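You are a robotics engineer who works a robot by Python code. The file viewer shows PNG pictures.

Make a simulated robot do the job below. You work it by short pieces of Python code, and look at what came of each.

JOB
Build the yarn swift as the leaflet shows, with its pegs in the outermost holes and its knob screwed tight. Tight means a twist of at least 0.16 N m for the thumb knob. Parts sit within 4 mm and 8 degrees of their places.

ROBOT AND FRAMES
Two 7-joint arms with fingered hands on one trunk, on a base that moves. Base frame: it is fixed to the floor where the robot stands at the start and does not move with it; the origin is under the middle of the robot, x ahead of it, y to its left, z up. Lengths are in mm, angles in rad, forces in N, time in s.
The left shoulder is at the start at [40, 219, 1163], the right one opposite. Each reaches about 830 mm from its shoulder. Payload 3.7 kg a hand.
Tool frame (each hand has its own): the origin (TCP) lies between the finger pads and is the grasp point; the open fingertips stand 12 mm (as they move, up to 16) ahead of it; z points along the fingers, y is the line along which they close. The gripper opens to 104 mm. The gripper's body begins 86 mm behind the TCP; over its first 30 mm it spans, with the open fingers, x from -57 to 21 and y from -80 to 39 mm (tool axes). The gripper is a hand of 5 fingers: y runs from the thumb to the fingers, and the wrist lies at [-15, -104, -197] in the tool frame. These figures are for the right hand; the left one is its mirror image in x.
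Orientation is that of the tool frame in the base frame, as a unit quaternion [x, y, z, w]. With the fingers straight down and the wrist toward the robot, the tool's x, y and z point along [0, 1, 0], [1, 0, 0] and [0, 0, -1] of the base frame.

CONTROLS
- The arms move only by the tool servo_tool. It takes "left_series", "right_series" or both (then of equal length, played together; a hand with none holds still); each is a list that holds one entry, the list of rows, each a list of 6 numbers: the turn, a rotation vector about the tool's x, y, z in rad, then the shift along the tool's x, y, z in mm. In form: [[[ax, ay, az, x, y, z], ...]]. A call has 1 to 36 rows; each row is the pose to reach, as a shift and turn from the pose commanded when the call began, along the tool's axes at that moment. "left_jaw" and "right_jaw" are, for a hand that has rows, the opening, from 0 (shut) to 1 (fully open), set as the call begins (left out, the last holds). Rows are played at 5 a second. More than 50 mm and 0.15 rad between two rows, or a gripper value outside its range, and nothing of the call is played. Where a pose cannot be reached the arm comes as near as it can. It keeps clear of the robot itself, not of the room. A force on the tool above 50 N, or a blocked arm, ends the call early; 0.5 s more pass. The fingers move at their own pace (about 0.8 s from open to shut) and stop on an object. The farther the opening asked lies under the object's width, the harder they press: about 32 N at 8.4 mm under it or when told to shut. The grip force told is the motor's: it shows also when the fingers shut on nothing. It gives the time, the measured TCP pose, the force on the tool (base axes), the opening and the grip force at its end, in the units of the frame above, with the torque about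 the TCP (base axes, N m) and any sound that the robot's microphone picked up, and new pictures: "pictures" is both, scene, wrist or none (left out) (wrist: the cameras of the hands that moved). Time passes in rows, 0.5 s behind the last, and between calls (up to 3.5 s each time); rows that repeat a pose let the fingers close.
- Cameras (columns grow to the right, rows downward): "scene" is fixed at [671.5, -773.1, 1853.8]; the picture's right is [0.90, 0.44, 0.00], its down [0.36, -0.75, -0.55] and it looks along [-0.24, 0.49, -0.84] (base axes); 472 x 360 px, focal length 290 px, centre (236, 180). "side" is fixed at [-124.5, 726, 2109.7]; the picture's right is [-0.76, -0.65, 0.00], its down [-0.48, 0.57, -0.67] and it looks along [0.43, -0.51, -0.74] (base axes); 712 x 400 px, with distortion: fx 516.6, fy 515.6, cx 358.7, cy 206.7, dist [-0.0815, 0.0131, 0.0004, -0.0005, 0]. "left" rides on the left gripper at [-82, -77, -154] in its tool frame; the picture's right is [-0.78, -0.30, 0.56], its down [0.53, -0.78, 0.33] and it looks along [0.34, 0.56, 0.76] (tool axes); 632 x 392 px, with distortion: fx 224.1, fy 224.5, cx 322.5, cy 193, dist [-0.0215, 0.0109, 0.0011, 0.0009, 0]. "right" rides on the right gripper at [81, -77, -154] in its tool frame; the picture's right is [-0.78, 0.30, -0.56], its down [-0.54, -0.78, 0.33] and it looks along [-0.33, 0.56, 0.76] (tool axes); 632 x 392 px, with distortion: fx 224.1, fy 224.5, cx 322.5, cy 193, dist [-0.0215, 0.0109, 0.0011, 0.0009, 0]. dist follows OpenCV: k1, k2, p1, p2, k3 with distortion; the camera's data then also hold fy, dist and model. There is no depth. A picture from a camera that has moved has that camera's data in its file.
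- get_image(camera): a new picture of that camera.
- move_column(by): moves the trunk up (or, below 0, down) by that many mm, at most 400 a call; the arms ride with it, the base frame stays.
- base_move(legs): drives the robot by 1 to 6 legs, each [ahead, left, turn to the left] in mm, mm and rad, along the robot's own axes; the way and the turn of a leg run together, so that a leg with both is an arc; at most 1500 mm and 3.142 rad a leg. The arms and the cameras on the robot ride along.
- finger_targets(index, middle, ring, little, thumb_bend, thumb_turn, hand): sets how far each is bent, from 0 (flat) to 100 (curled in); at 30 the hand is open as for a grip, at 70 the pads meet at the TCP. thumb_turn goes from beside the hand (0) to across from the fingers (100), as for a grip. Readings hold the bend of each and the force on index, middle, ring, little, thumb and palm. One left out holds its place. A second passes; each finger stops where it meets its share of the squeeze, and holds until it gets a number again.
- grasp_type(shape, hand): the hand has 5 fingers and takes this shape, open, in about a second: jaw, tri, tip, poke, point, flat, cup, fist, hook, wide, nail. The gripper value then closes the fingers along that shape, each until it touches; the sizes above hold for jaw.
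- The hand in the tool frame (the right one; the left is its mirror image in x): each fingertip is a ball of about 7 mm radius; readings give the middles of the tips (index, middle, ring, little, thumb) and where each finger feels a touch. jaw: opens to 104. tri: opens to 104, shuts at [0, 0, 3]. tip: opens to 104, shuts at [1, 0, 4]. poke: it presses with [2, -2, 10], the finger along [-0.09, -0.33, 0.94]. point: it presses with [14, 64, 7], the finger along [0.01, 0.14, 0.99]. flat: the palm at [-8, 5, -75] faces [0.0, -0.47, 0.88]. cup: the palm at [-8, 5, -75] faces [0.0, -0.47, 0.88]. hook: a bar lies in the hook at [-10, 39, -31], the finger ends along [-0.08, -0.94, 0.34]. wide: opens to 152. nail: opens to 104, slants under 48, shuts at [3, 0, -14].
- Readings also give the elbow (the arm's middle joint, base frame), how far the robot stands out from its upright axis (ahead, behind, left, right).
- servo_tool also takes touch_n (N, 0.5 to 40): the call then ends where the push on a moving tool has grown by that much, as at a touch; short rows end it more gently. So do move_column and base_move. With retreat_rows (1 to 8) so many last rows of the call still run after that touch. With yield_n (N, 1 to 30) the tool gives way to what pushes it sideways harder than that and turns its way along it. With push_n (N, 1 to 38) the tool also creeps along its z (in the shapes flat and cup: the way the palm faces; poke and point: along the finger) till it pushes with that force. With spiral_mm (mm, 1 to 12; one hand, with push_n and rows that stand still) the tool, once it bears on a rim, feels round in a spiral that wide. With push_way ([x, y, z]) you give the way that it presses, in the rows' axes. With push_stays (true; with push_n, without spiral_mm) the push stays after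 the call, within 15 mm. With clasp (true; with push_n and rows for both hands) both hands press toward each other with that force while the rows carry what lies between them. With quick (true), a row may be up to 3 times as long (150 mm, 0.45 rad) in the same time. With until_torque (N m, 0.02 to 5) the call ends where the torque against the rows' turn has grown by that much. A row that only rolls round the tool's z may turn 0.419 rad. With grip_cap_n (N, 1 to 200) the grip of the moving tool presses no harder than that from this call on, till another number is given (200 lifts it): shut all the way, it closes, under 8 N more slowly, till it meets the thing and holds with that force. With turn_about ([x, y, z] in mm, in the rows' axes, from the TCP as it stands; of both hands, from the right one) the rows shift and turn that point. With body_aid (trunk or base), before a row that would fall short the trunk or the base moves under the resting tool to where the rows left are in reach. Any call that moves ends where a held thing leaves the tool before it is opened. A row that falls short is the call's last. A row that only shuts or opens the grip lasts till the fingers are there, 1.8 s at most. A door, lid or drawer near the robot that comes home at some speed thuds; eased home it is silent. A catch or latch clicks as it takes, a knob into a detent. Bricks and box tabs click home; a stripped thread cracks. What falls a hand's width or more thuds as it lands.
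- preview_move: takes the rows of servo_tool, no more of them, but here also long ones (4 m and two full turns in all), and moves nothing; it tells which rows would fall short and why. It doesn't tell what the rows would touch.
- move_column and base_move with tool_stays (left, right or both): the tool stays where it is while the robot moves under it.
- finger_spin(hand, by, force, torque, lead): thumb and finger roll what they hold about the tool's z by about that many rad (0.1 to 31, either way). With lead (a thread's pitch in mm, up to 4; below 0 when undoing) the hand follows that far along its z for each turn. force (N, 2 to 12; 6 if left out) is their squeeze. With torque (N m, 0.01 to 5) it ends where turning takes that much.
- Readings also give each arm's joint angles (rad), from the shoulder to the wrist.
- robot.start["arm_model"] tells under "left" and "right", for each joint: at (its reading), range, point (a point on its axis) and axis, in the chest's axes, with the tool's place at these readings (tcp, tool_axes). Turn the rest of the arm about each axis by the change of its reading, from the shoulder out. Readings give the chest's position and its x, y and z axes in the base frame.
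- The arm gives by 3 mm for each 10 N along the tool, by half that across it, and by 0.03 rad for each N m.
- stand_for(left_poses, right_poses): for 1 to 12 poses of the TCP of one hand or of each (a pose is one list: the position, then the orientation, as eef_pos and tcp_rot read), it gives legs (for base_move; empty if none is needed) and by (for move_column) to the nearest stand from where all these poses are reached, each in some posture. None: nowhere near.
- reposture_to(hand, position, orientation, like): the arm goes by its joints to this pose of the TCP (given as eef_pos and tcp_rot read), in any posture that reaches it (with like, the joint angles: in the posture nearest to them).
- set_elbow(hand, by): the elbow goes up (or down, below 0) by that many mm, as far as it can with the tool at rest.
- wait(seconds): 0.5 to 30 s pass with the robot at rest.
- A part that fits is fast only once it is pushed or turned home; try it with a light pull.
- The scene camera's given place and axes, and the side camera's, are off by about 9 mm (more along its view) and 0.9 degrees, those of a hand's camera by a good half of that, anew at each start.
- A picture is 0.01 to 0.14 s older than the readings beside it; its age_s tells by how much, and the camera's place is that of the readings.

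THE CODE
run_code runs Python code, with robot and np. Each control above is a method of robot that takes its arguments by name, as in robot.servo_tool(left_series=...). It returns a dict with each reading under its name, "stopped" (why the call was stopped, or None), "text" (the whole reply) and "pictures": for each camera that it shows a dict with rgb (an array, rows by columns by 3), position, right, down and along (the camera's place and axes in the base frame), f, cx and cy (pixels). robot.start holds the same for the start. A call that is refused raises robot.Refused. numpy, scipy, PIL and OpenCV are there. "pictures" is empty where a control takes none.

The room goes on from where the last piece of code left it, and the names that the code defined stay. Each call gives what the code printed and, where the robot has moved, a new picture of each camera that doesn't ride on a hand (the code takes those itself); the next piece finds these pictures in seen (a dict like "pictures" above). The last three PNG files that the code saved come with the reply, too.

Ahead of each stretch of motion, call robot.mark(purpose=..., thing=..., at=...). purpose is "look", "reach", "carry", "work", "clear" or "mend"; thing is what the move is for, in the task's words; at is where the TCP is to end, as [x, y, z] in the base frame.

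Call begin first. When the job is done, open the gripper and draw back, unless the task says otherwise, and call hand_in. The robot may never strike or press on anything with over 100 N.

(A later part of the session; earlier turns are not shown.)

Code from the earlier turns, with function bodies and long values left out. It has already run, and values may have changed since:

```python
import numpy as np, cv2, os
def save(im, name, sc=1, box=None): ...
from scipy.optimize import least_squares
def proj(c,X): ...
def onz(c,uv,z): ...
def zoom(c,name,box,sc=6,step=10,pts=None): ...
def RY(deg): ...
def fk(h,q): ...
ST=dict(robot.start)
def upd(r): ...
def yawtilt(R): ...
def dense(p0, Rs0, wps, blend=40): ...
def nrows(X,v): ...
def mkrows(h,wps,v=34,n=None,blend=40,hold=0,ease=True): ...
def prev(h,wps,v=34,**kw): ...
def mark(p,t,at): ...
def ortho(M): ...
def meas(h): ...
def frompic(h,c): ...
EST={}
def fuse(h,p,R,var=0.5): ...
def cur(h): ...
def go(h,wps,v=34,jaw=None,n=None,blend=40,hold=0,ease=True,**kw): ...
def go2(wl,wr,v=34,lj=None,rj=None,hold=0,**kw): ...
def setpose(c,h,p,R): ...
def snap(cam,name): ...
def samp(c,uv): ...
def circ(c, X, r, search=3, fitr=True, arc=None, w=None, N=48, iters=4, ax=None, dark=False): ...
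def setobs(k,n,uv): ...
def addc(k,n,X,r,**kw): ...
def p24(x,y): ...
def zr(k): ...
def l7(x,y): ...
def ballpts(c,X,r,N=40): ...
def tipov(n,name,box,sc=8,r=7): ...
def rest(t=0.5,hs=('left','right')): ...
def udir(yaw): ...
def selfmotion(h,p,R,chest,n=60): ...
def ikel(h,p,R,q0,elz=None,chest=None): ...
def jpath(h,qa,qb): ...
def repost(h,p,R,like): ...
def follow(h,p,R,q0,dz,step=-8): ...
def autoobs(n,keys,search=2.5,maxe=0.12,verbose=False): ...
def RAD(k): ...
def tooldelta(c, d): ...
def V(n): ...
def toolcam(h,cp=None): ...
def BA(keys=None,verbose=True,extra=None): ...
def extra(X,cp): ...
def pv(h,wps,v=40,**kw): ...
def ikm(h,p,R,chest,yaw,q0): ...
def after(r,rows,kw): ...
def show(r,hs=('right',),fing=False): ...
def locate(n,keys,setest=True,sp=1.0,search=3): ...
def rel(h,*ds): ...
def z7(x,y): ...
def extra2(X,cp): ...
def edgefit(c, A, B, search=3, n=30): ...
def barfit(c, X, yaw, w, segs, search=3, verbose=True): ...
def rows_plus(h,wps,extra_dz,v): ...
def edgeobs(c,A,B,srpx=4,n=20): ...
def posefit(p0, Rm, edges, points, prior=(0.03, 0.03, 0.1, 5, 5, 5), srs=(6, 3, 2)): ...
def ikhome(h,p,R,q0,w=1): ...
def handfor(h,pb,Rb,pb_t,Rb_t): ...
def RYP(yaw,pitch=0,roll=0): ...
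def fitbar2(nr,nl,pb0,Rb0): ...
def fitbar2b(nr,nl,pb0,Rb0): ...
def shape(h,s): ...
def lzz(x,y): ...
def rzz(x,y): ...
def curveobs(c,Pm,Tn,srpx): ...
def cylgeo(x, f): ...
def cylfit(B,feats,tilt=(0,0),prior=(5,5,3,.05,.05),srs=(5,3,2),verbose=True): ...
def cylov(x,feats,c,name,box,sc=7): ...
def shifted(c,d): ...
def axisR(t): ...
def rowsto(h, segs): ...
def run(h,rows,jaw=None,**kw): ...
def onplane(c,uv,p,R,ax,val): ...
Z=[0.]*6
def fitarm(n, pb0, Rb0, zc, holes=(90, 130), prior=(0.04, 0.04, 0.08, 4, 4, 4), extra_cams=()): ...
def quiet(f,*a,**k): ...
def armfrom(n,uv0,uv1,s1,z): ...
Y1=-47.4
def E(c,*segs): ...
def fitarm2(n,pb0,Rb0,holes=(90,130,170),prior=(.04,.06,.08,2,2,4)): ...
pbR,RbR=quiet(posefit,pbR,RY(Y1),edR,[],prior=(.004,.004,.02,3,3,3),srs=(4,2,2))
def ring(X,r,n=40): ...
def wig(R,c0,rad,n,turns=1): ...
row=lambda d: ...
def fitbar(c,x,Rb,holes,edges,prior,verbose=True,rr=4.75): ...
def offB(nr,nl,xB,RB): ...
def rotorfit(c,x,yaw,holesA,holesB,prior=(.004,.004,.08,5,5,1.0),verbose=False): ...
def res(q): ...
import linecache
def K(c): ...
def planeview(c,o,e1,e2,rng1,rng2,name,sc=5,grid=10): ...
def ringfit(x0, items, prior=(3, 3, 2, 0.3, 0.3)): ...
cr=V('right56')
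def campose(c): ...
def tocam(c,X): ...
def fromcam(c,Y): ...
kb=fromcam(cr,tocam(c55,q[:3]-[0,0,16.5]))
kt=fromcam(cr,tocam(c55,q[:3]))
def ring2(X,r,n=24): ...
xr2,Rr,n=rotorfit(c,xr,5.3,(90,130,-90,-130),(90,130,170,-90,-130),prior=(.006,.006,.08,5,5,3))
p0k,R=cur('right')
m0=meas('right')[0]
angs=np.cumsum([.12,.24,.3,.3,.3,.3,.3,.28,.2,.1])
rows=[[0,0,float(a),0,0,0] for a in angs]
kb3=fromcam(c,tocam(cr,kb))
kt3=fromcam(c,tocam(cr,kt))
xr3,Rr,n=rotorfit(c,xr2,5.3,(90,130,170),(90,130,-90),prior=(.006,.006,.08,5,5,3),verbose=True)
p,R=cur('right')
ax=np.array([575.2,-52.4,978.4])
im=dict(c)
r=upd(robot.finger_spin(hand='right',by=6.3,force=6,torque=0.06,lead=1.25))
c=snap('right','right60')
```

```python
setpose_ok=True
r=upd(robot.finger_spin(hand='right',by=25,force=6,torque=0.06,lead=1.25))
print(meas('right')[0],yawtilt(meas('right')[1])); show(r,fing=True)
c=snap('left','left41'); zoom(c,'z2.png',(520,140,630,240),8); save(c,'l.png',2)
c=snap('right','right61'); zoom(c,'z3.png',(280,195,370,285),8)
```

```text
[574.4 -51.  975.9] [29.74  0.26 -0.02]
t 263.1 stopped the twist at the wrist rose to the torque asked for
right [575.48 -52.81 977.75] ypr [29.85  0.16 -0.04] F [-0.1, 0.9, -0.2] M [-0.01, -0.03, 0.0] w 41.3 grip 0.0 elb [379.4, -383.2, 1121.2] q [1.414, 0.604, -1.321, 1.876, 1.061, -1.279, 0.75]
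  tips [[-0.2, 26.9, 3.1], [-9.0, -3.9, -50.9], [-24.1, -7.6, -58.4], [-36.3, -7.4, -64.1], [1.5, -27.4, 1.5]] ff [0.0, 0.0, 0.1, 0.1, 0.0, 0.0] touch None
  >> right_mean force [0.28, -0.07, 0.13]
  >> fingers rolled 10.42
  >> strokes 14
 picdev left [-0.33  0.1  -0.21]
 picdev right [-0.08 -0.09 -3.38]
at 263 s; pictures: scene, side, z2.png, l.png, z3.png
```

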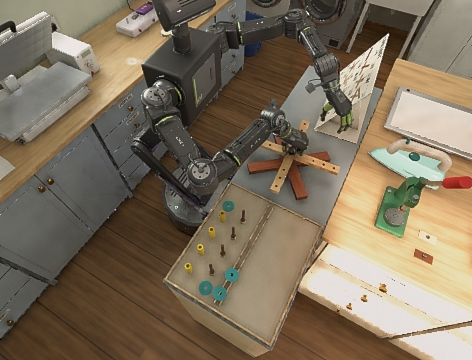

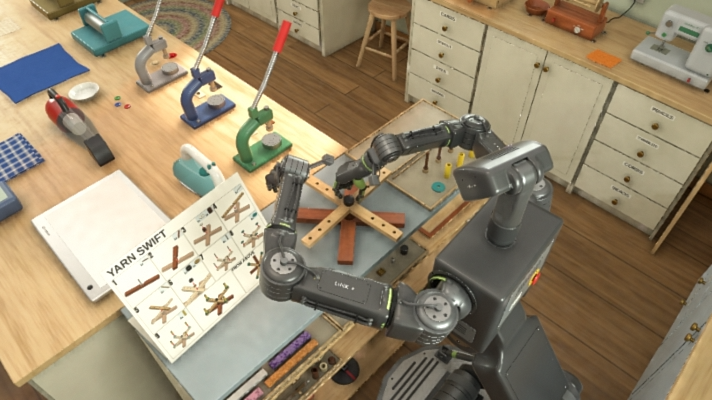

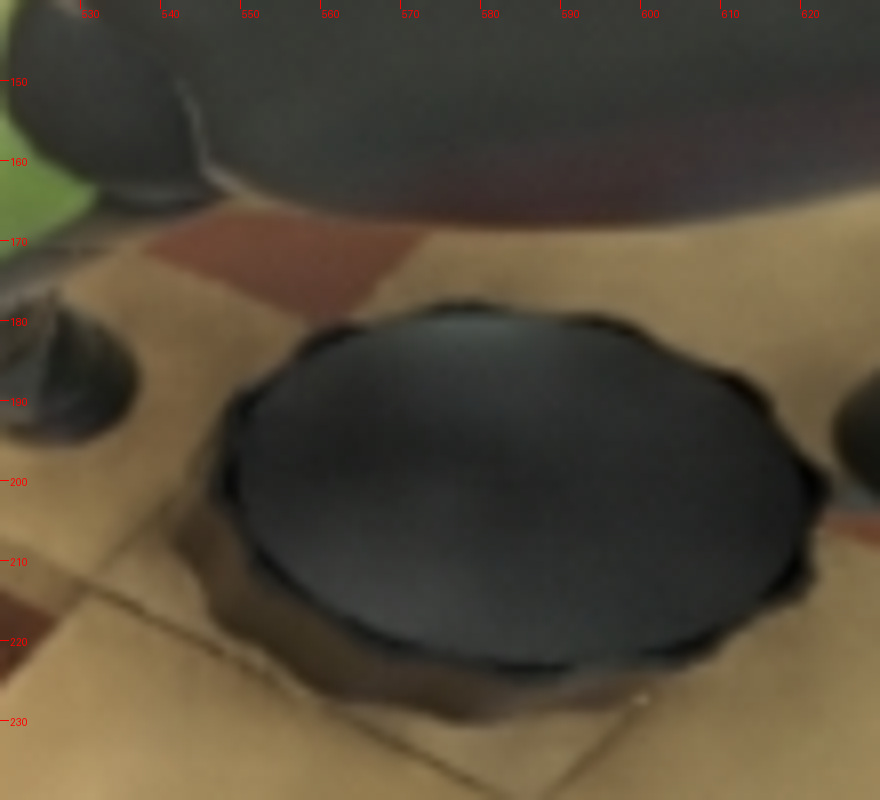

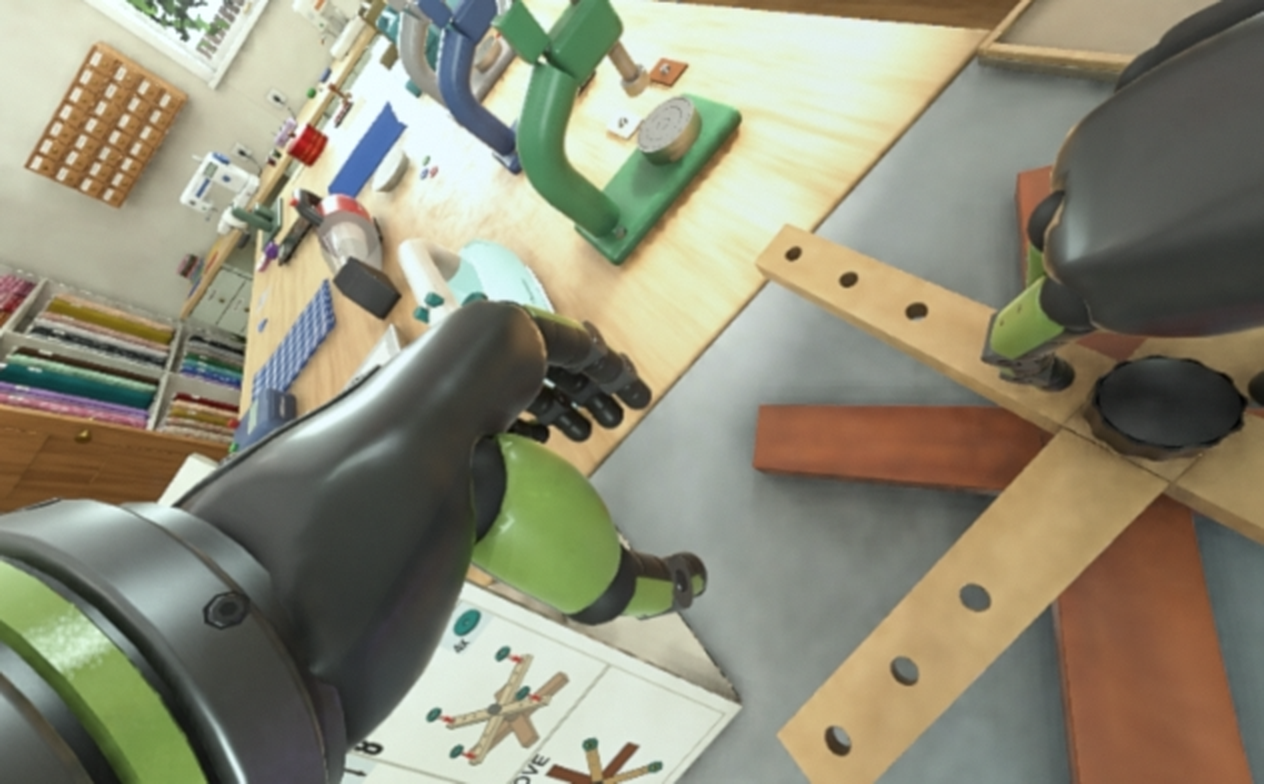

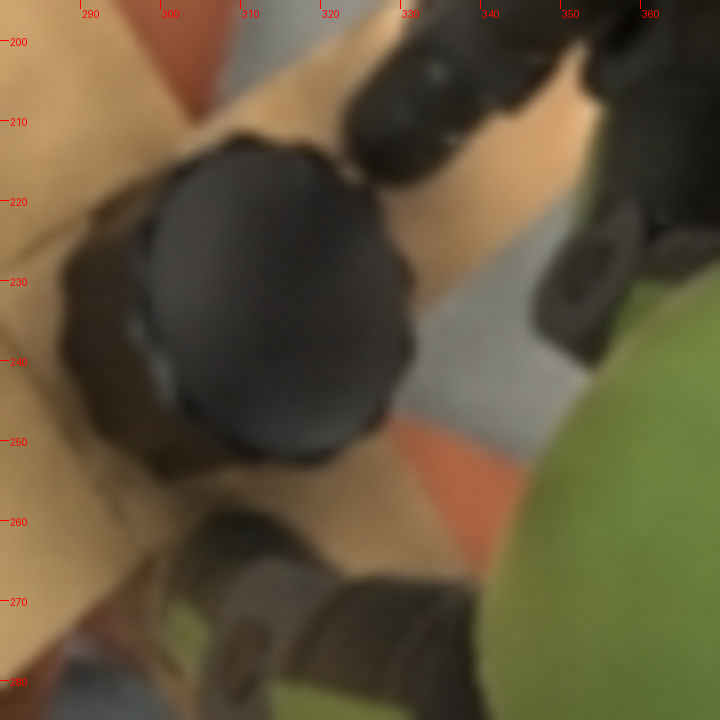

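```python
cl=V('left41'); cr=V('right61')
print(onz(cl,np.array([975,597])/2,957),onz(cl,np.array([838,740])/2,957),onz(cl,np.array([793,254])/2,957),onz(cl,np.array([917,311])/2,957))
save(cr,'r.png',2)
xl,Rl_,n=rotorfit(cl,(569,-44,957.3),1,(90,130,170),(-170,-130,-90),verbose=True); print(xl,yawtilt(Rl_),n)
xr,Rr,n=rotorfit(cr,xl,1,(90,130,170),(90,130,170),verbose=True); print(xr,yawtilt(Rr),n)
print(Y1,pbR)
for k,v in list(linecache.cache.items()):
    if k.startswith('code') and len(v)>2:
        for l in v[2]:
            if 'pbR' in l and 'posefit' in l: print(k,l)
```

```text
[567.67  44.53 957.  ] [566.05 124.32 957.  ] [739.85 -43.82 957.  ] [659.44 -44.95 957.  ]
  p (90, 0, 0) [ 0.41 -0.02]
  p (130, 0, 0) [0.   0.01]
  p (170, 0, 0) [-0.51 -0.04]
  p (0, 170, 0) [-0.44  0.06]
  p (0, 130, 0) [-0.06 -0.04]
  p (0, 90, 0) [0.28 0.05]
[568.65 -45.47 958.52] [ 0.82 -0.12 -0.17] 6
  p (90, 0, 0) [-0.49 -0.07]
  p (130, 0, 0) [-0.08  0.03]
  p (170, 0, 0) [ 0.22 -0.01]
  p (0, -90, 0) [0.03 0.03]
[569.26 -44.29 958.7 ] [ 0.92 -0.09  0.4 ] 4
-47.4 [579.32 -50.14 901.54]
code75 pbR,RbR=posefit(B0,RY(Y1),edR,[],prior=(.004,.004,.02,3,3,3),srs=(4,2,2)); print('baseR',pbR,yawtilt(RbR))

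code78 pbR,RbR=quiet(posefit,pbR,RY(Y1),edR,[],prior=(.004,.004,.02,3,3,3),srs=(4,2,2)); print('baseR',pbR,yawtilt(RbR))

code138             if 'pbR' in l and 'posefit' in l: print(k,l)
at 263 s; pictures: r.png
```

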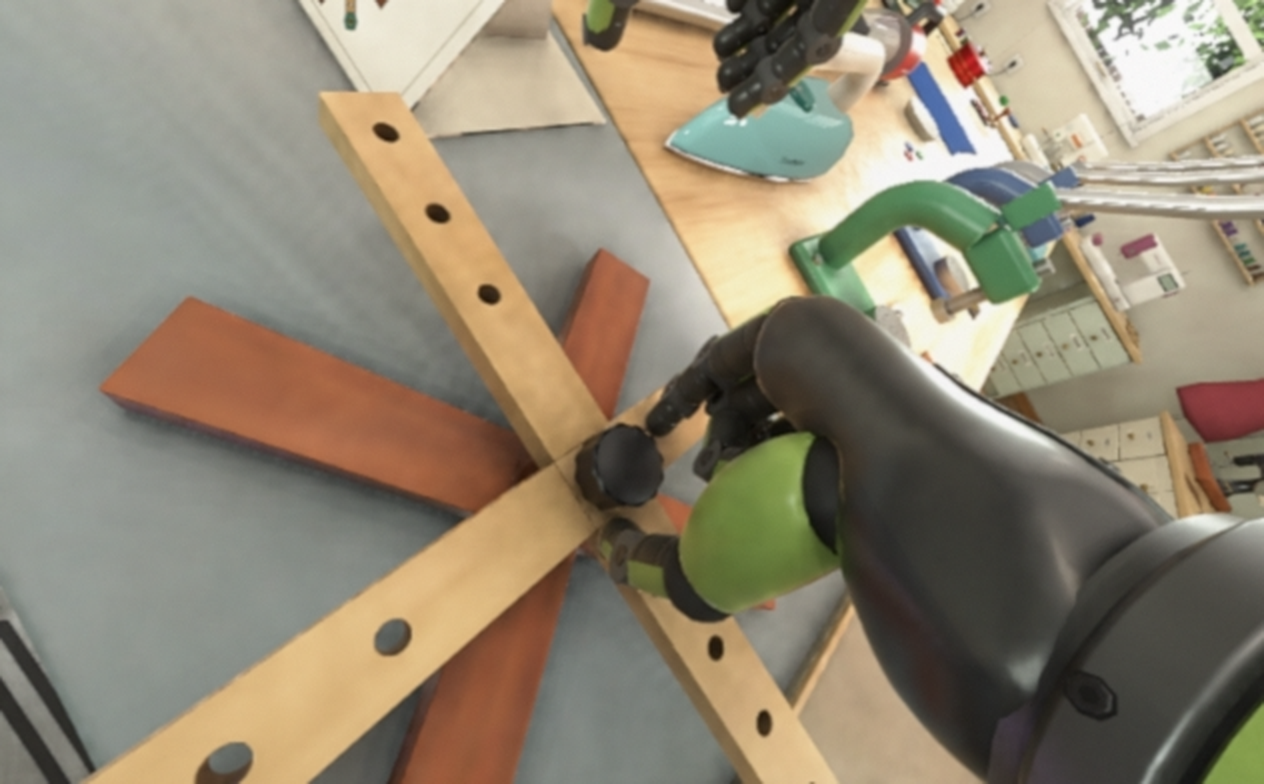

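```python
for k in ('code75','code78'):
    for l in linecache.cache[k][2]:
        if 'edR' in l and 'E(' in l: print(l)
print([onz(cr,np.array(uv)/2,902) for uv in ((191,297),(102,389),(601,249),(649,281))])
def knobh(c,xc,uvs):
    # height of the knob's top from lobe tips, the axis being the rotor's centre
    f=lambda q:[np.linalg.norm(onz(c,np.array(uv,float),q[0])[:2]-xc[:2])-16.6 for uv in uvs]
    s=least_squares(f,[980.]); return s.x[0]-xc[2],np.round(s.fun,1)
print('right61',knobh(cr,xr,[(310.5,211.5),(319,213),(326,219.5),(331.3,229.5),(331.8,239),(328,248.5),(319,253)]))
c=V('right59'); x59,R59,n=rotorfit(c,(575,-52.5,957.5),5.2,(90,130,170),(90,130,170)); print(x59,yawtilt(R59),n)
print('right59',knobh(c,x59,[(319.5,215.7),(328.5,216),(336,222),(340.5,230.5),(342.2,240.5),(339.5,250),(332.5,255.7)]))
print('left41',knobh(cl,xl,[(578,177.5),(596,179),(612,186.5),(624,200.5),(622,213),(561,180.5),(549,189)]))
c=V('left38'); x38,R38,n=rotorfit(c,(575,-52.5,957.5),5.2,(90,130,170),(-170,-130,-90)); print(x38,yawtilt(R38),n)
print('left38',knobh(c,x38,[(574,162.5),(592,163),(610,169.5),(621.5,181),(621.5,194),(558,167),(547.5,176)]))
```

```text
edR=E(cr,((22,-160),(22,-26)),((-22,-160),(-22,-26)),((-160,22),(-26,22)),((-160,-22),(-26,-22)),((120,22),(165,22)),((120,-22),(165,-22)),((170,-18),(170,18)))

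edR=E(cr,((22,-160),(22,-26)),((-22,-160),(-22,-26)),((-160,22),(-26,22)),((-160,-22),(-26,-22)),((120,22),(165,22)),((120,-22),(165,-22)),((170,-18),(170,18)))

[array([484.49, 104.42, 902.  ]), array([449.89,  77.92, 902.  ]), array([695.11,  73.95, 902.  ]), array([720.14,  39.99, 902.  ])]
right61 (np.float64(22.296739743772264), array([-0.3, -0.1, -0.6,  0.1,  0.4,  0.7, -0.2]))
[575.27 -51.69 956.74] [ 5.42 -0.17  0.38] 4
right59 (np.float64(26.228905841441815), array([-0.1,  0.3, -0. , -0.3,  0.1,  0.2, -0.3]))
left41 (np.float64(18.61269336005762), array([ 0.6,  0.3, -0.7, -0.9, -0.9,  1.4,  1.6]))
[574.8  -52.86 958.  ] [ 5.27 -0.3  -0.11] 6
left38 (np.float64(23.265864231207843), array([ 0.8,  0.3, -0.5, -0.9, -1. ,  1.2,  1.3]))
at 263 s; pictures: none, as the robot has not moved
```

```python
itR=[(cr,0,16.5,[(310.5,211.5),(319,213),(326,219.5),(331.3,229.5),(331.8,239),(328,248.5),(319,253)])]
itL=[(cl,0,16.5,[(578,177.5),(596,179),(612,186.5),(624,200.5),(622,213),(561,180.5),(549,189)])]
print(ringfit([569,-45,978,0,0],itR+itL,prior=(5,5,5,.003,.003)))
def basefit(c,x,yaw,ed):
    return quiet(posefit,np.array(x,float),RY(yaw),E(c,*ed),[],prior=(.004,.004,.05,4,4,1.5),srs=(5,3,2))
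edb=[((22,60),(22,160)),((-22,60),(-22,160)),((70,22),(165,22)),((70,-22),(165,-22))]
for sg in (1,-1):
    ed=[((a[0],sg*a[1]) if abs(a[0])==22 else a,(b[0],sg*b[1]) if abs(b[0])==22 else b) for a,b in edb]
    xb,Rb=basefit(cr,(569,-44.5,902),-53.4,ed); print(sg,xb,yawtilt(Rb))
pl,Rl=cur('left'); p,R=cur('right'); print(pl,p,meas('right')[0])
hl=np.array([569,-45,0])+140*RY(-53.4)[:,0]; hl[2]=920; print(hl)
print(pv('left',[(hl+[0,8,45],RY(-50),20),(hl+[0,0,-10],RY(-52))]))
```

```text
(array([570.06, -44.52, 979.81,  -0.  ,   0.  ]), array([-0.07,  0.12, -0.41,  0.29,  0.6 ,  0.9 ,  0.07, -0.47, -0.22, -0.54, -0.04,  0.35, -0.06,  0.18]))
1 [572.27 -43.39 901.29] [-53.86   0.04  -0.07]
-1 [571.75 -46.3  902.04] [-52.72   0.06   0.01]
[ 670.32   92.35 1031.46] [575.47 -52.82 977.33] [574.4 -51.  975.9]
[681.39  38.47 920.  ]
every row is in reach
at 263 s; pictures: scene, side
```

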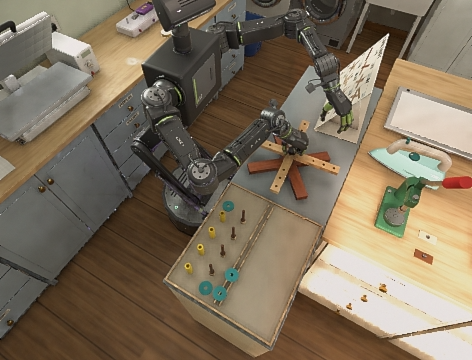

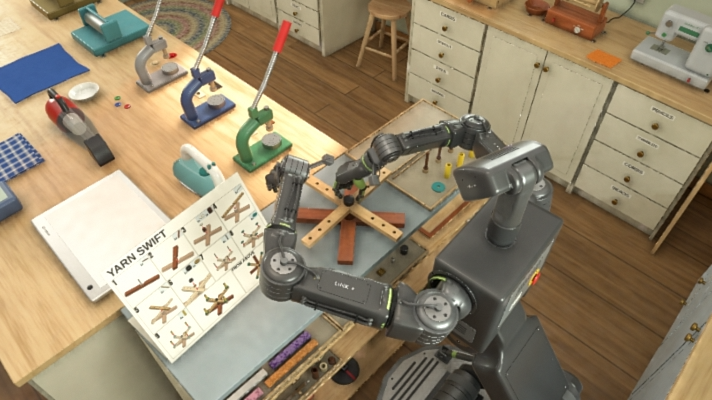

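```python
EST['right']['p']=np.array([575.3,-52.6,975.1])
kc=np.array([569.7,-44.7,979.8])
hl=np.array([569.3,-44.8,0])+148*RY(36.7)[:,0]; hl[2]=924
p,R=cur('right'); pl,Rl=cur('left')
wl=[((560,105,1020),RY(-50),50),(hl+[0,0,55],RY(-78),25),(hl,RY(-80))]
wr=[(p+[0,0,22],R,6),((kc[0],kc[1],1002),RY(150))]
print(hl,rows_plus('left',wl,15,34),rows_plus('right',wr,26,34))
```

```text
[480.85  73.86 924.  ] ('every row is in reach', 15) ('every row is in reach', 20)
at 263 s; pictures: scene, side
```

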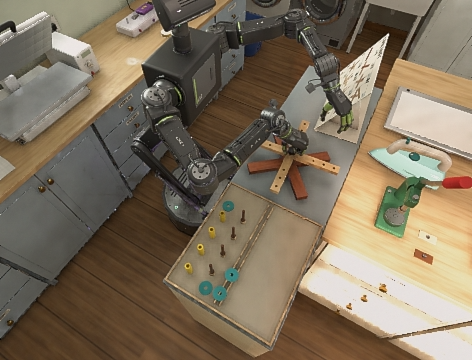

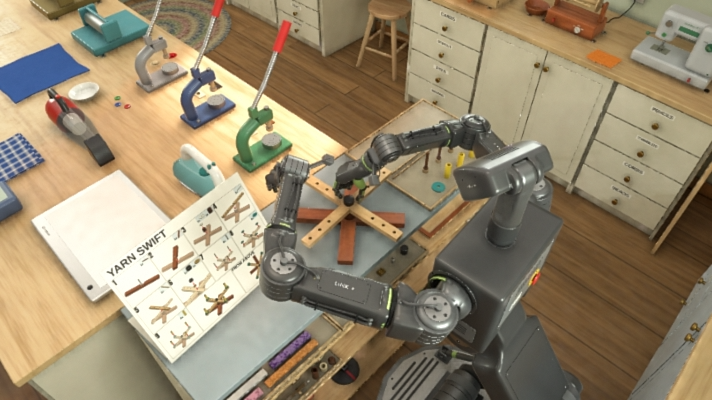

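```python
mark('reach','base bar',[hl[0],hl[1],912])
r=go2(wl,wr,v=34,lj=0.0,rj=0.44); show(r,('left','right'))
shape('right','tri')
c=snap('left','left42'); save(c,'l.png',2)
c=snap('right','right62'); save(c,'r.png',2)
```

```text
dev left [ 0.55 -0.26  0.4 ] [ 0.24 -0.09  0.1 ]
 dev right [ 0.6  1.2 -1. ] [0.2  0.11 0.1 ]
t 268.3 stopped None
left [481.1   73.74 924.18] ypr [-79.95   0.11   0.07] F [0.3, 0.4, -0.7] M [0.0, -0.01, -0.06] w 0.0 grip 31.9 elb [339.7, 437.4, 1143.9] q [1.51, 0.819, -1.618, 1.979, 1.669, -0.881, -0.297]
right [ 569.78  -44.53 1001.86] ypr [150.02  -0.05  -0.03] F [-0.1, 0.1, -0.2] M [0.03, 0.0, -0.02] w 42.6 grip 0.1 elb [423.8, -250.5, 1160.3] q [1.56, 0.161, -1.363, 0.852, 2.063, -1.908, -1.782]
  >> left joints allow a turn about the tool's z of [1.745, -2.793]
  >> right joints allow a turn about the tool's z of [4.887, -0.873]
 picdev left [ 0.98 -1.29  0.42]
 picdev right [-0.05  0.17  0.3 ]
at 270 s; pictures: scene, side, l.png, r.png
```

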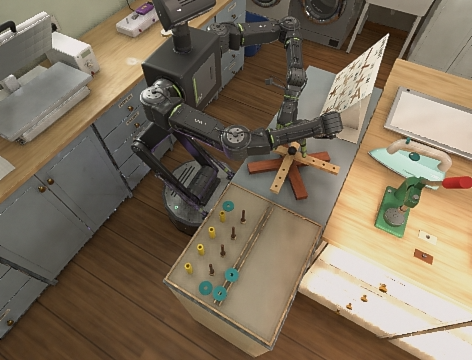

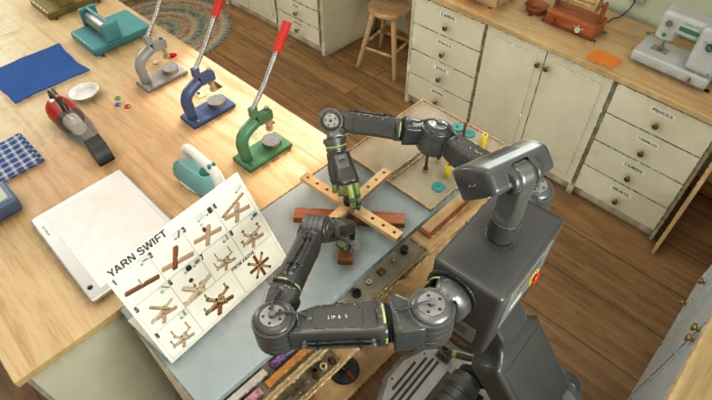

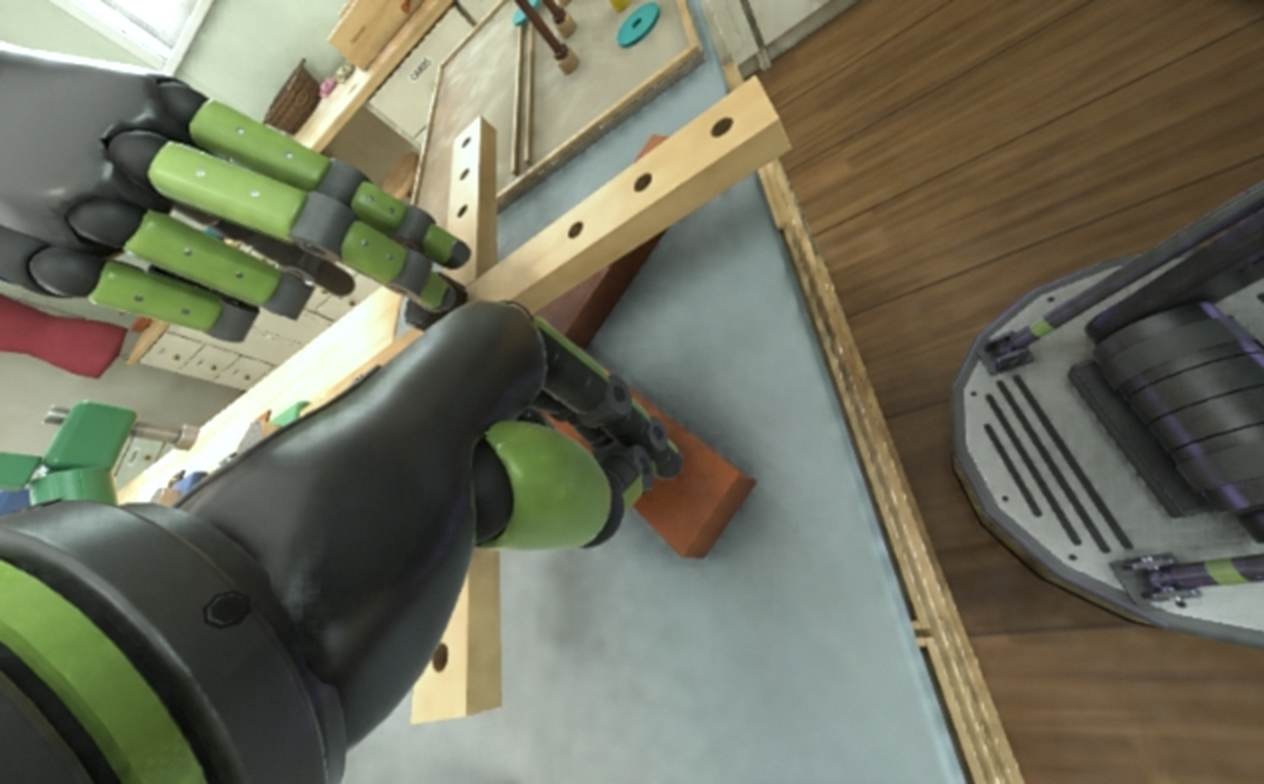

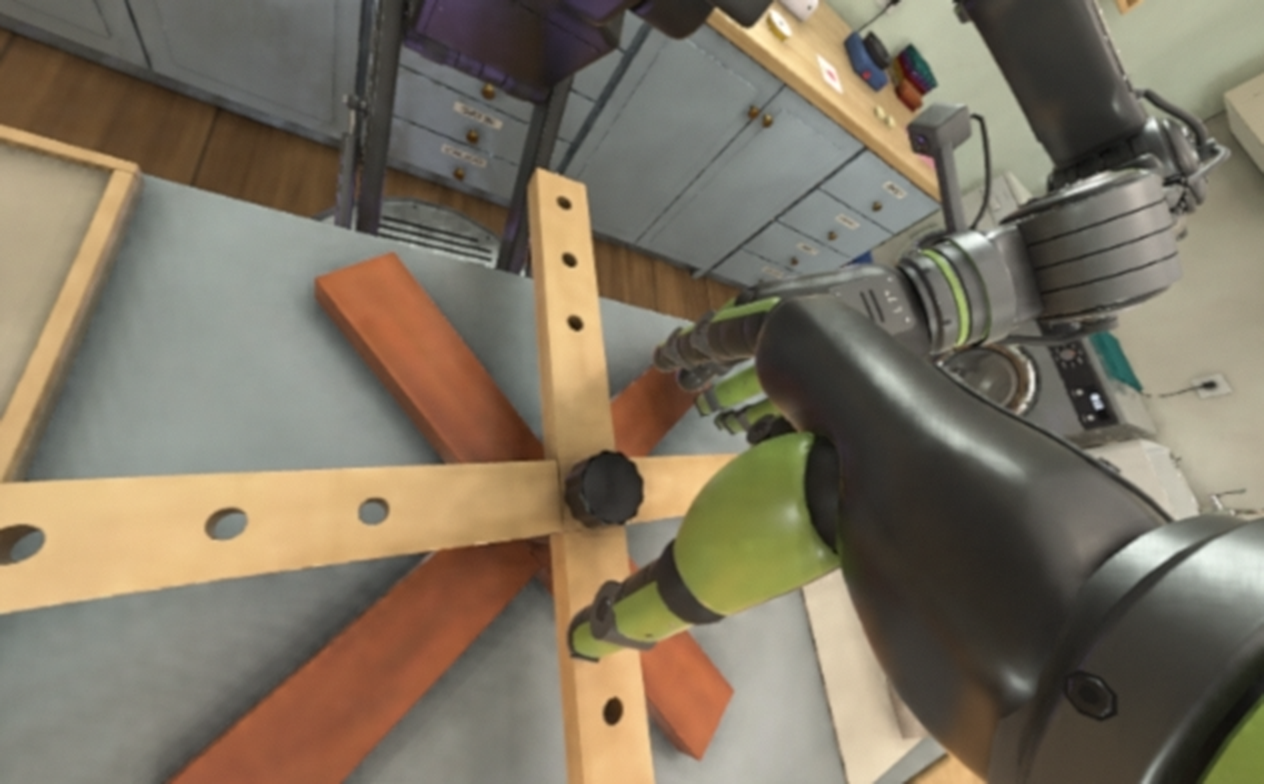

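```python
c=V('right62')
xr,Rr,n=rotorfit(c,(569.5,-44.8,957.5),0.9,(-90,-130),(90,130,170,-90),prior=(.006,.006,.08,5,5,3)); print(xr,yawtilt(Rr),n)
X,r_,e=circ(c,np.r_[xr[:2],xr[2]+21.5],16.3,search=3,arc=[(10,170)],fitr=False); print(X,e)
mark('work','base bar',[hl[0],hl[1],912])
r=run('left',[[0,0,0,0,0,5.],[0,0,0,0,0,9.]]+[[0,0,0,0,0,10.]]*4,push_n=12,push_stays=True); show(r,('left',),fing=True)
mark('reach','thumb knob',[xr[0],xr[1],976])
gk=np.r_[0.5*(xr[:2]+X[:2]),976.0]
r=go('right',[(gk,RY(165))],v=14,jaw=0.43,touch_n=4); show(r,('left','right'))
c=snap('right','right63'); zoom(c,'z1.png',(280,195,370,285),10)
```

```text
[571.08 -46.03 957.98] [ 0.55  0.5  -0.12] 6
[571.06 -46.98 979.48] 0.27211176343674387
 dev left [ 0.88 -1.76 -1.92] [-0.27 -0.1   0.04]
t 272.0 stopped None
left [482.3   71.61 912.41] ypr [-79.91  -0.06   0.09] F [-0.8, 1.4, 11.7] M [-0.06, 0.12, 0.0] w 0.0 grip 32.2 elb [341.3, 437.2, 1137.8] q [1.48, 0.815, -1.621, 1.97, 1.649, -0.859, -0.309]
  tips [[-7.7, 1.9, 2.3], [7.9, 2.3, 2.6], [26.3, 4.4, -0.4], [42.8, 6.8, -12.7], [-1.4, 6.9, -2.3]] ff [0.0, 0.0, 0.0, 0.1, 0.0, 0.0] touch None
  >> left_mean force [-1.14, 1.73, 15.21]
  >> left_still pressing with 12
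  >> left joints allow a turn about the tool's z of [1.745, -2.793]
 dev right [-0.97  0.11  0.4 ] [ 0.09  0.07 -0.37]
t 274.2 stopped None
left [482.3   71.61 912.41] ypr [-79.91  -0.06   0.09] F [-0.8, 1.2, 12.1] M [-0.08, 0.04, -0.01] w 0.0 grip 32.3 elb [341.3, 437.2, 1137.8] q [1.475, 0.815, -1.62, 1.97, 1.644, -0.859, -0.307]
right [570.95 -46.49 976.05] ypr [164.91  -0.02  -0.02] F [-0.9, -0.6, 0.5] M [0.01, -0.01, 0.0] w 44.9 grip 0.0 elb [427.3, -217.3, 1162.1] q [1.569, 0.063, -1.496, 0.702, 2.059, -1.991, -2.105]
  >> left_still pressing with 12
  >> right joints allow a turn about the tool's z of [5.061, -0.698]
 picdev right [ 2.14 -1.26 -0.23]
at 274 s; pictures: scene, side, z1.png
```

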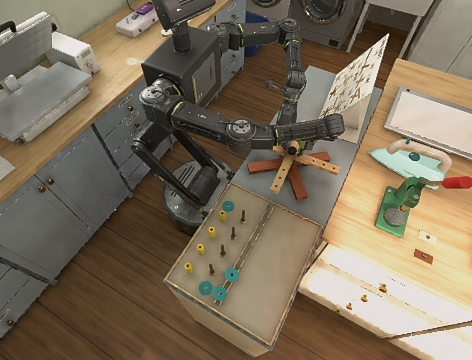

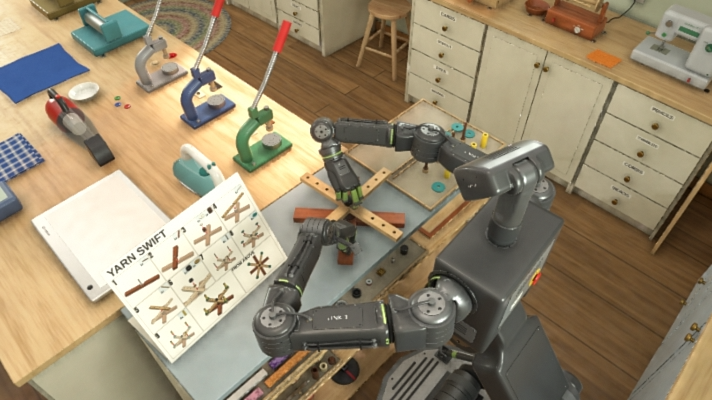

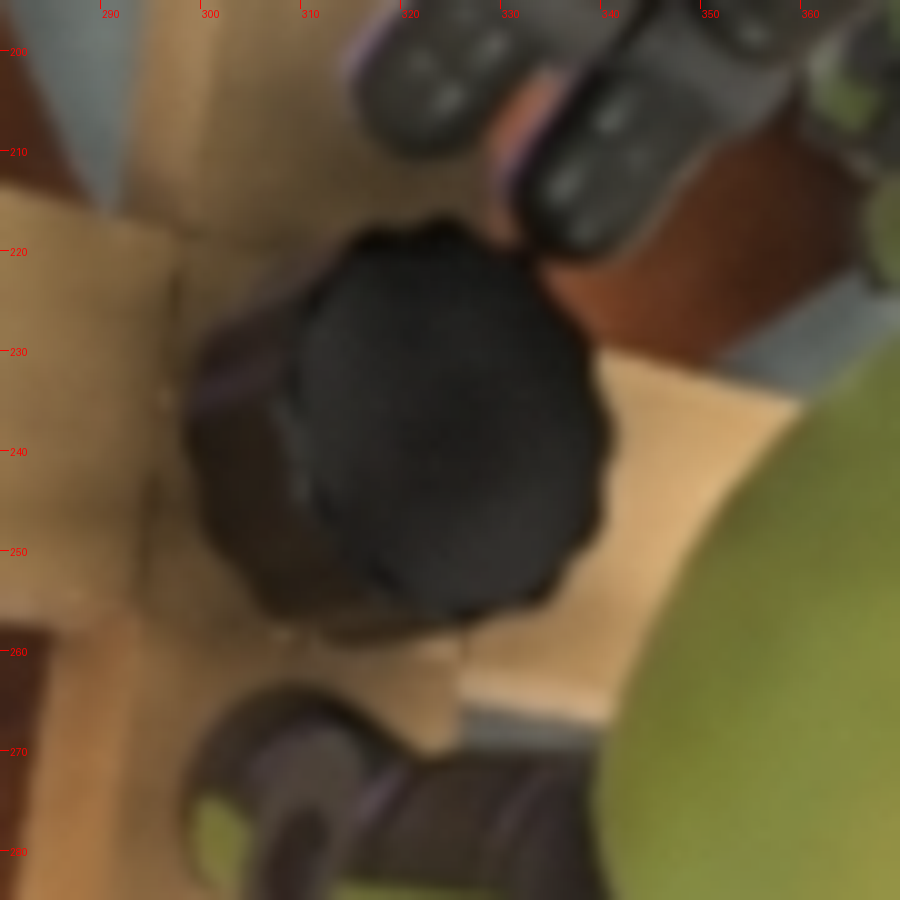

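```python
mark('work','thumb knob',list(gk))
def turnrows(steps,sign=1):
    return [[0,0,float(sign*a),0,0,0] for a in np.cumsum(steps)]
r=run('right',[Z]+turnrows([.06,.12,.2,.28,.3,.3,.3,.3,.3,.3,.27,.17,.07]),jaw=0.0,grip_cap_n=9,until_torque=0.09); show(r,('left','right')); print(ST['right_fingertips'],ST['right_finger forces'],meas('right')[0],yawtilt(meas('right')[1]))
c=snap('right','right64'); save(c,'r.png',2); zoom(c,'z1.png',(280,195,370,285),10)
```

```text
dev right [-1.58  0.13  0.18] [-0.33 -0.2  -0.08]
t 276.3 stopped stopped in row 5 (right hand): the torque grew by the amount asked; the commanded pose is now the measured one
left [482.3   71.61 912.41] ypr [-79.91  -0.06   0.09] F [0.1, -3.3, 6.1] M [-0.03, -0.01, -0.01] w 0.0 grip 32.0 elb [338.6, 434.6, 1139.4] q [1.47, 0.815, -1.621, 1.97, 1.641, -0.855, -0.307]
right [570.71 -46.59 976.08] ypr [149.3    0.02   0.02] F [0.1, 1.1, -0.5] M [0.02, 0.02, 0.0] w 26.4 grip 8.8 elb [424.4, -252.6, 1155.6] q [1.538, 0.176, -1.426, 0.864, 2.077, -1.847, -1.81]
  >> left_still pressing with 12
  >> right joints allow a turn about the tool's z of [4.712, -1.047]
[[8.8, 18.8, 2.5], [-8.5, 20.0, 4.0], [-24.3, -6.8, -64.2], [-36.1, -7.0, -68.8], [-0.2, -18.2, 1.8]] [2.2, 5.1, 0.1, 0.1, 5.9, 0.1] [569.6 -46.5 976.2] [149.23   0.3    0.17]
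 picdev right [ 1.29 -1.03  0.49]
at 276 s; pictures: scene, side, r.png, z1.png
```

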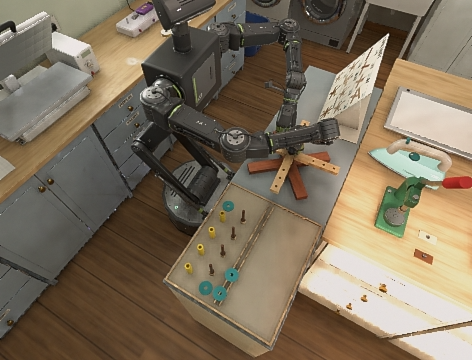

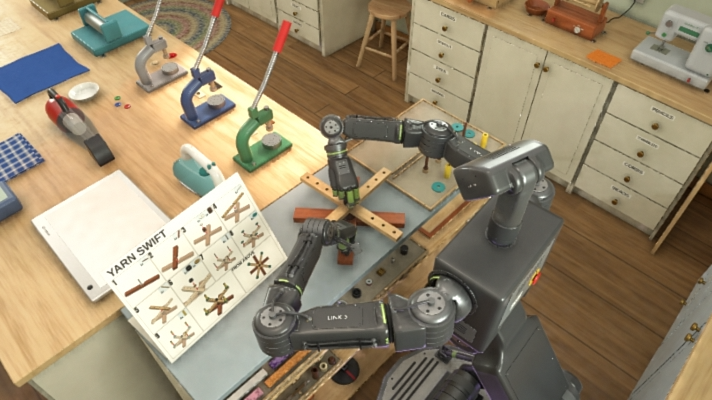

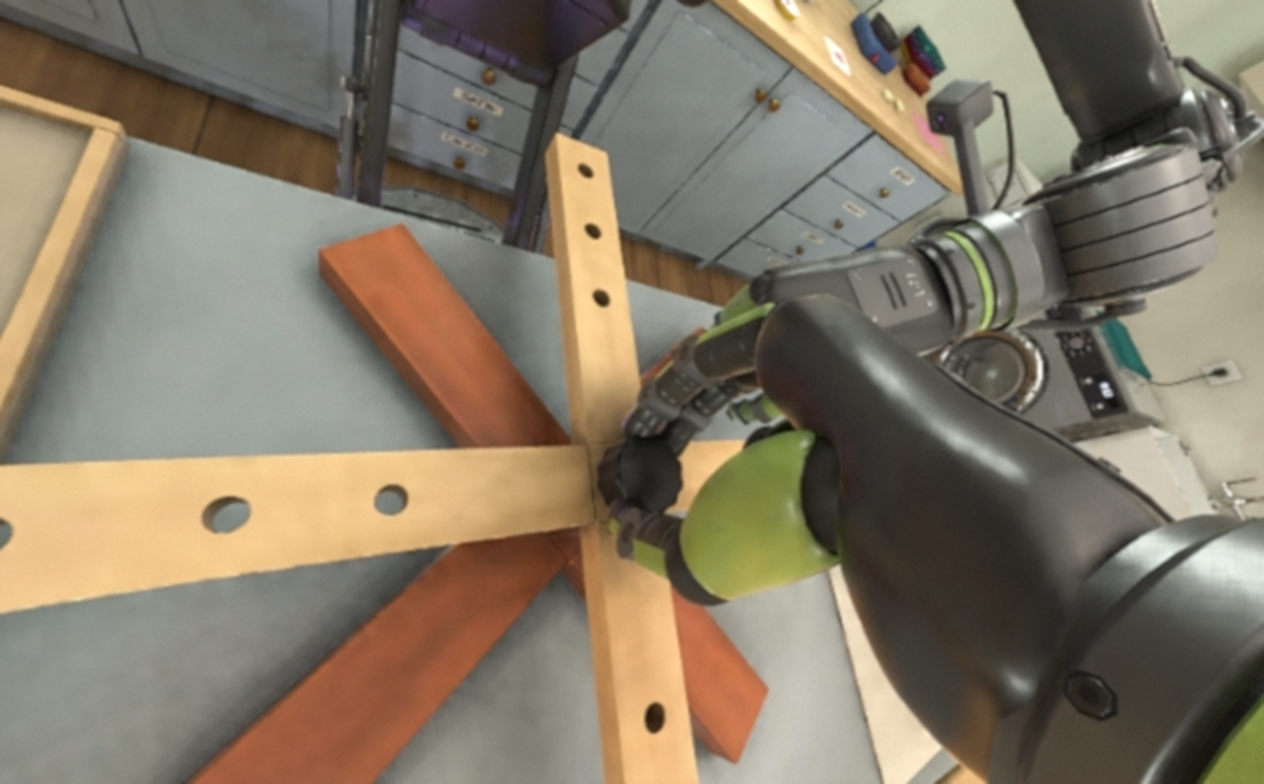

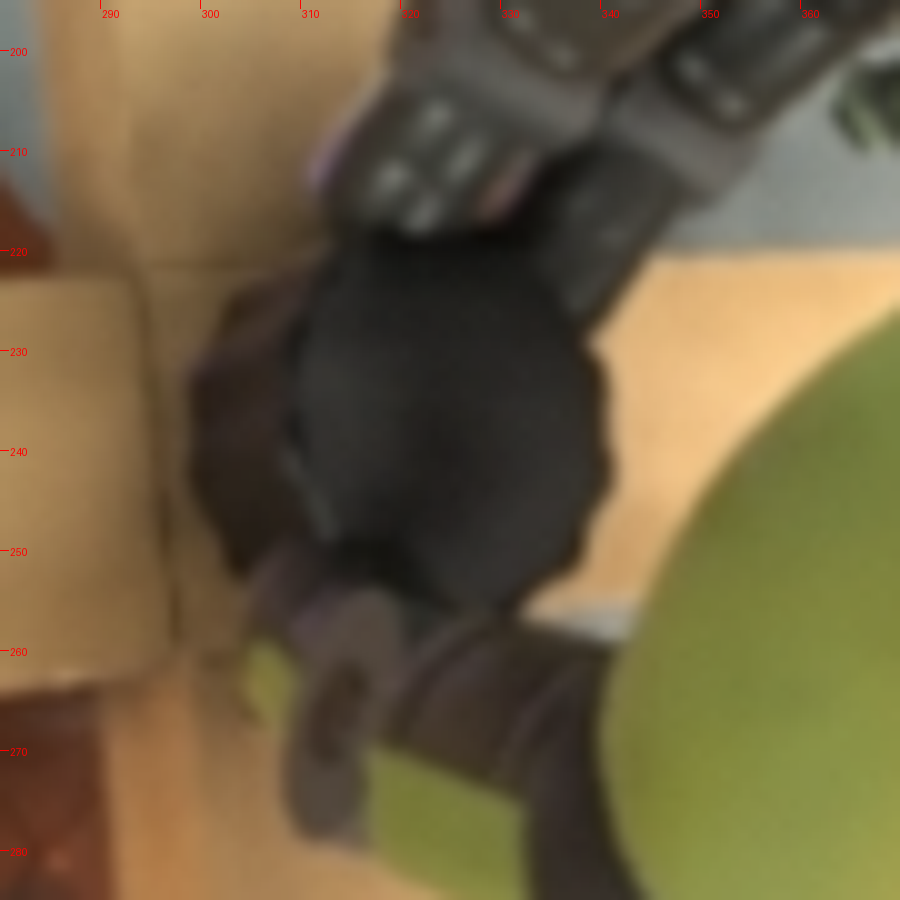

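```python
for nm,tp,bt in (('right63',[(316,218),(324,216.6),(338.5,228.5),(341.3,238),(340.3,246.5),(335,255),(327,257.5)],[(299,232),(298.7,238),(301,249.5),(307,257)]),('right64',[(340.8,234),(341.5,242.5),(338,252),(332,256)],[(303.5,224),(299,232.5),(299,243.5),(303.5,252.5)])):
    c=V(nm)
    xr,Rr,n=rotorfit(c,(571,-46,957.5),0.6,(-90,-130),(90,130,170,-90),prior=(.006,.006,.08,5,5,3)); print(xr,yawtilt(Rr),n)
    print(knobh(c,xr,tp))
    f=lambda q:[np.linalg.norm(onz(c,np.array(uv,float),q[0]-16)[:2]-xr[:2])-16.6 for uv in bt]
    print('from bottom ring',least_squares(f,[980.]).x[0]-xr[2])
    print(ringfit(np.r_[xr[:2],977.5,0,0],[(c,0,16.6,tp),(c,16,16.6,bt)],prior=(3,3,5,.003,.003)))
p,R=cur('right'); print(p,R.T@(xr-p))
```

```text
[570.94 -45.39 957.77] [0.73 0.23 0.11] 6
(np.float64(19.93130631323038), array([ 0.5,  0.6,  0. ,  0. , -0.3, -0.3, -0.7]))
from bottom ring 21.20926658468693
(array([569.97, -44.56, 976.55,  -0.  ,   0.  ]), array([ 0.25,  0.13, -0.29, -0.02, -0.05,  0.25, -0.02,  0.03, -0.61, -0.17,  0.22]))
[570.76 -45.61 958.01] [0.46 0.61 0.09] 6
(np.float64(20.16370053385856), array([-0. ,  0.1,  0.1, -0.6]))
from bottom ring 21.298072864419737
(array([570.03, -44.65, 977.42,   0.  ,   0.  ]), array([-0.41,  0.03,  0.39, -0.02,  0.26, -0.06, -0.06, -0.09]))
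[571.   -46.83 976.19] [-0.93  0.85 18.18]
at 276 s; pictures: none, as the robot has not moved
```

```python
p,R=cur('right'); gk=np.array([570.3,-45.2,973.3])
rows=[Z]+rowsto('right',[(gk,R,2)])
r=run('right',rows,jaw=0.38); show(r)
r=run('right',[Z]*2,jaw=0.0,grip_cap_n=24); show(r,fing=True)
snap('right','right65')
r=run('right',turnrows([.03,.05]+[.06]*16),until_torque=0.22); show(r,('left','right')); print(ST['right_fingertips'],ST['right_finger forces'],meas('right')[0],yawtilt(meas('right')[1]))
c=snap('right','right66'); save(c,'r.png',2); zoom(V('right65'),'z1.png',(280,195,370,285),10); zoom(c,'z2.png',(280,195,370,285),10)
```

```text
dev right [ 0.  -0.6 -0.3] [-0.15 -0.08 -0.07]
t 278.4 stopped None
right [570.3  -45.32 973.24] ypr [149.29   0.08   0.04] F [0.5, 0.1, -0.3] M [-0.03, 0.01, 0.04] w 37.3 grip 0.1 elb [425.2, -253.0, 1150.5] q [1.532, 0.169, -1.428, 0.855, 2.072, -1.843, -1.813]
  >> right joints allow a turn about the tool's z of [4.712, -1.047]
 dev right [ 0.   -0.68 -0.44] [-0.12 -0.07 -0.06]
t 279.5 stopped None
right [570.3  -45.44 973.16] ypr [149.28   0.1    0.05] F [0.0, 0.2, -0.7] M [0.0, 0.01, -0.01] w 24.3 grip 17.3 elb [425.2, -253.0, 1150.5] q [1.532, 0.169, -1.428, 0.853, 2.072, -1.845, -1.815]
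  tips [[9.1, 19.7, 4.2], [-8.8, 19.8, 4.0], [-25.2, -7.0, -58.1], [-36.4, -8.6, -64.6], [-0.9, -19.7, 2.6]] ff [8.7, 6.9, 0.1, 0.1, 16.6, 0.0] touch [[7.0, 16.0, 4.3], [-7.0, 15.8, 4.6], None, None, [0.7, -15.0, 2.4]]
  >> right_mean force [-0.22, 0.2, -0.05]
  >> right joints allow a turn about the tool's z of [4.712, -1.047]
 picdev right [ 1.26 -2.41  0.02]
 dev right [-1.19 -0.59 -0.16] [-0.33  0.26  0.03]
t 281.1 stopped stopped in row 5 (right hand): the torque grew by the amount asked; the commanded pose is now the measured one
left [482.3   71.61 912.41] ypr [-79.91  -0.06   0.09] F [-2.2, -1.9, 12.4] M [0.05, 0.09, 0.02] w 0.0 grip 31.9 elb [342.6, 436.4, 1138.7] q [1.466, 0.812, -1.621, 1.967, 1.637, -0.852, -0.307]
right [570.11 -46.   973.11] ypr [138.13   0.15   0.1 ] F [-0.9, -1.6, 0.2] M [-0.02, 0.04, 0.22] w 21.3 grip 24.0 elb [423.5, -276.5, 1146.3] q [1.511, 0.248, -1.396, 0.967, 2.075, -1.735, -1.614]
  >> left_still pressing with 12
  >> right joints allow a turn about the tool's z of [4.538, -1.222]
[[9.6, 19.2, 3.6], [-8.8, 19.8, 4.0], [-24.9, -4.2, -65.7], [-36.9, -4.5, -69.9], [-4.2, -19.3, 2.8]] [15.4, 10.8, 0.1, 0.0, 25.7, 0.0] [569.3 -46.4 973. ] [138.16   0.17   0.45]
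 picdev right [ 0.63 -1.04  0.79]
at 281 s; pictures: scene, side, r.png, z1.png, z2.png
```

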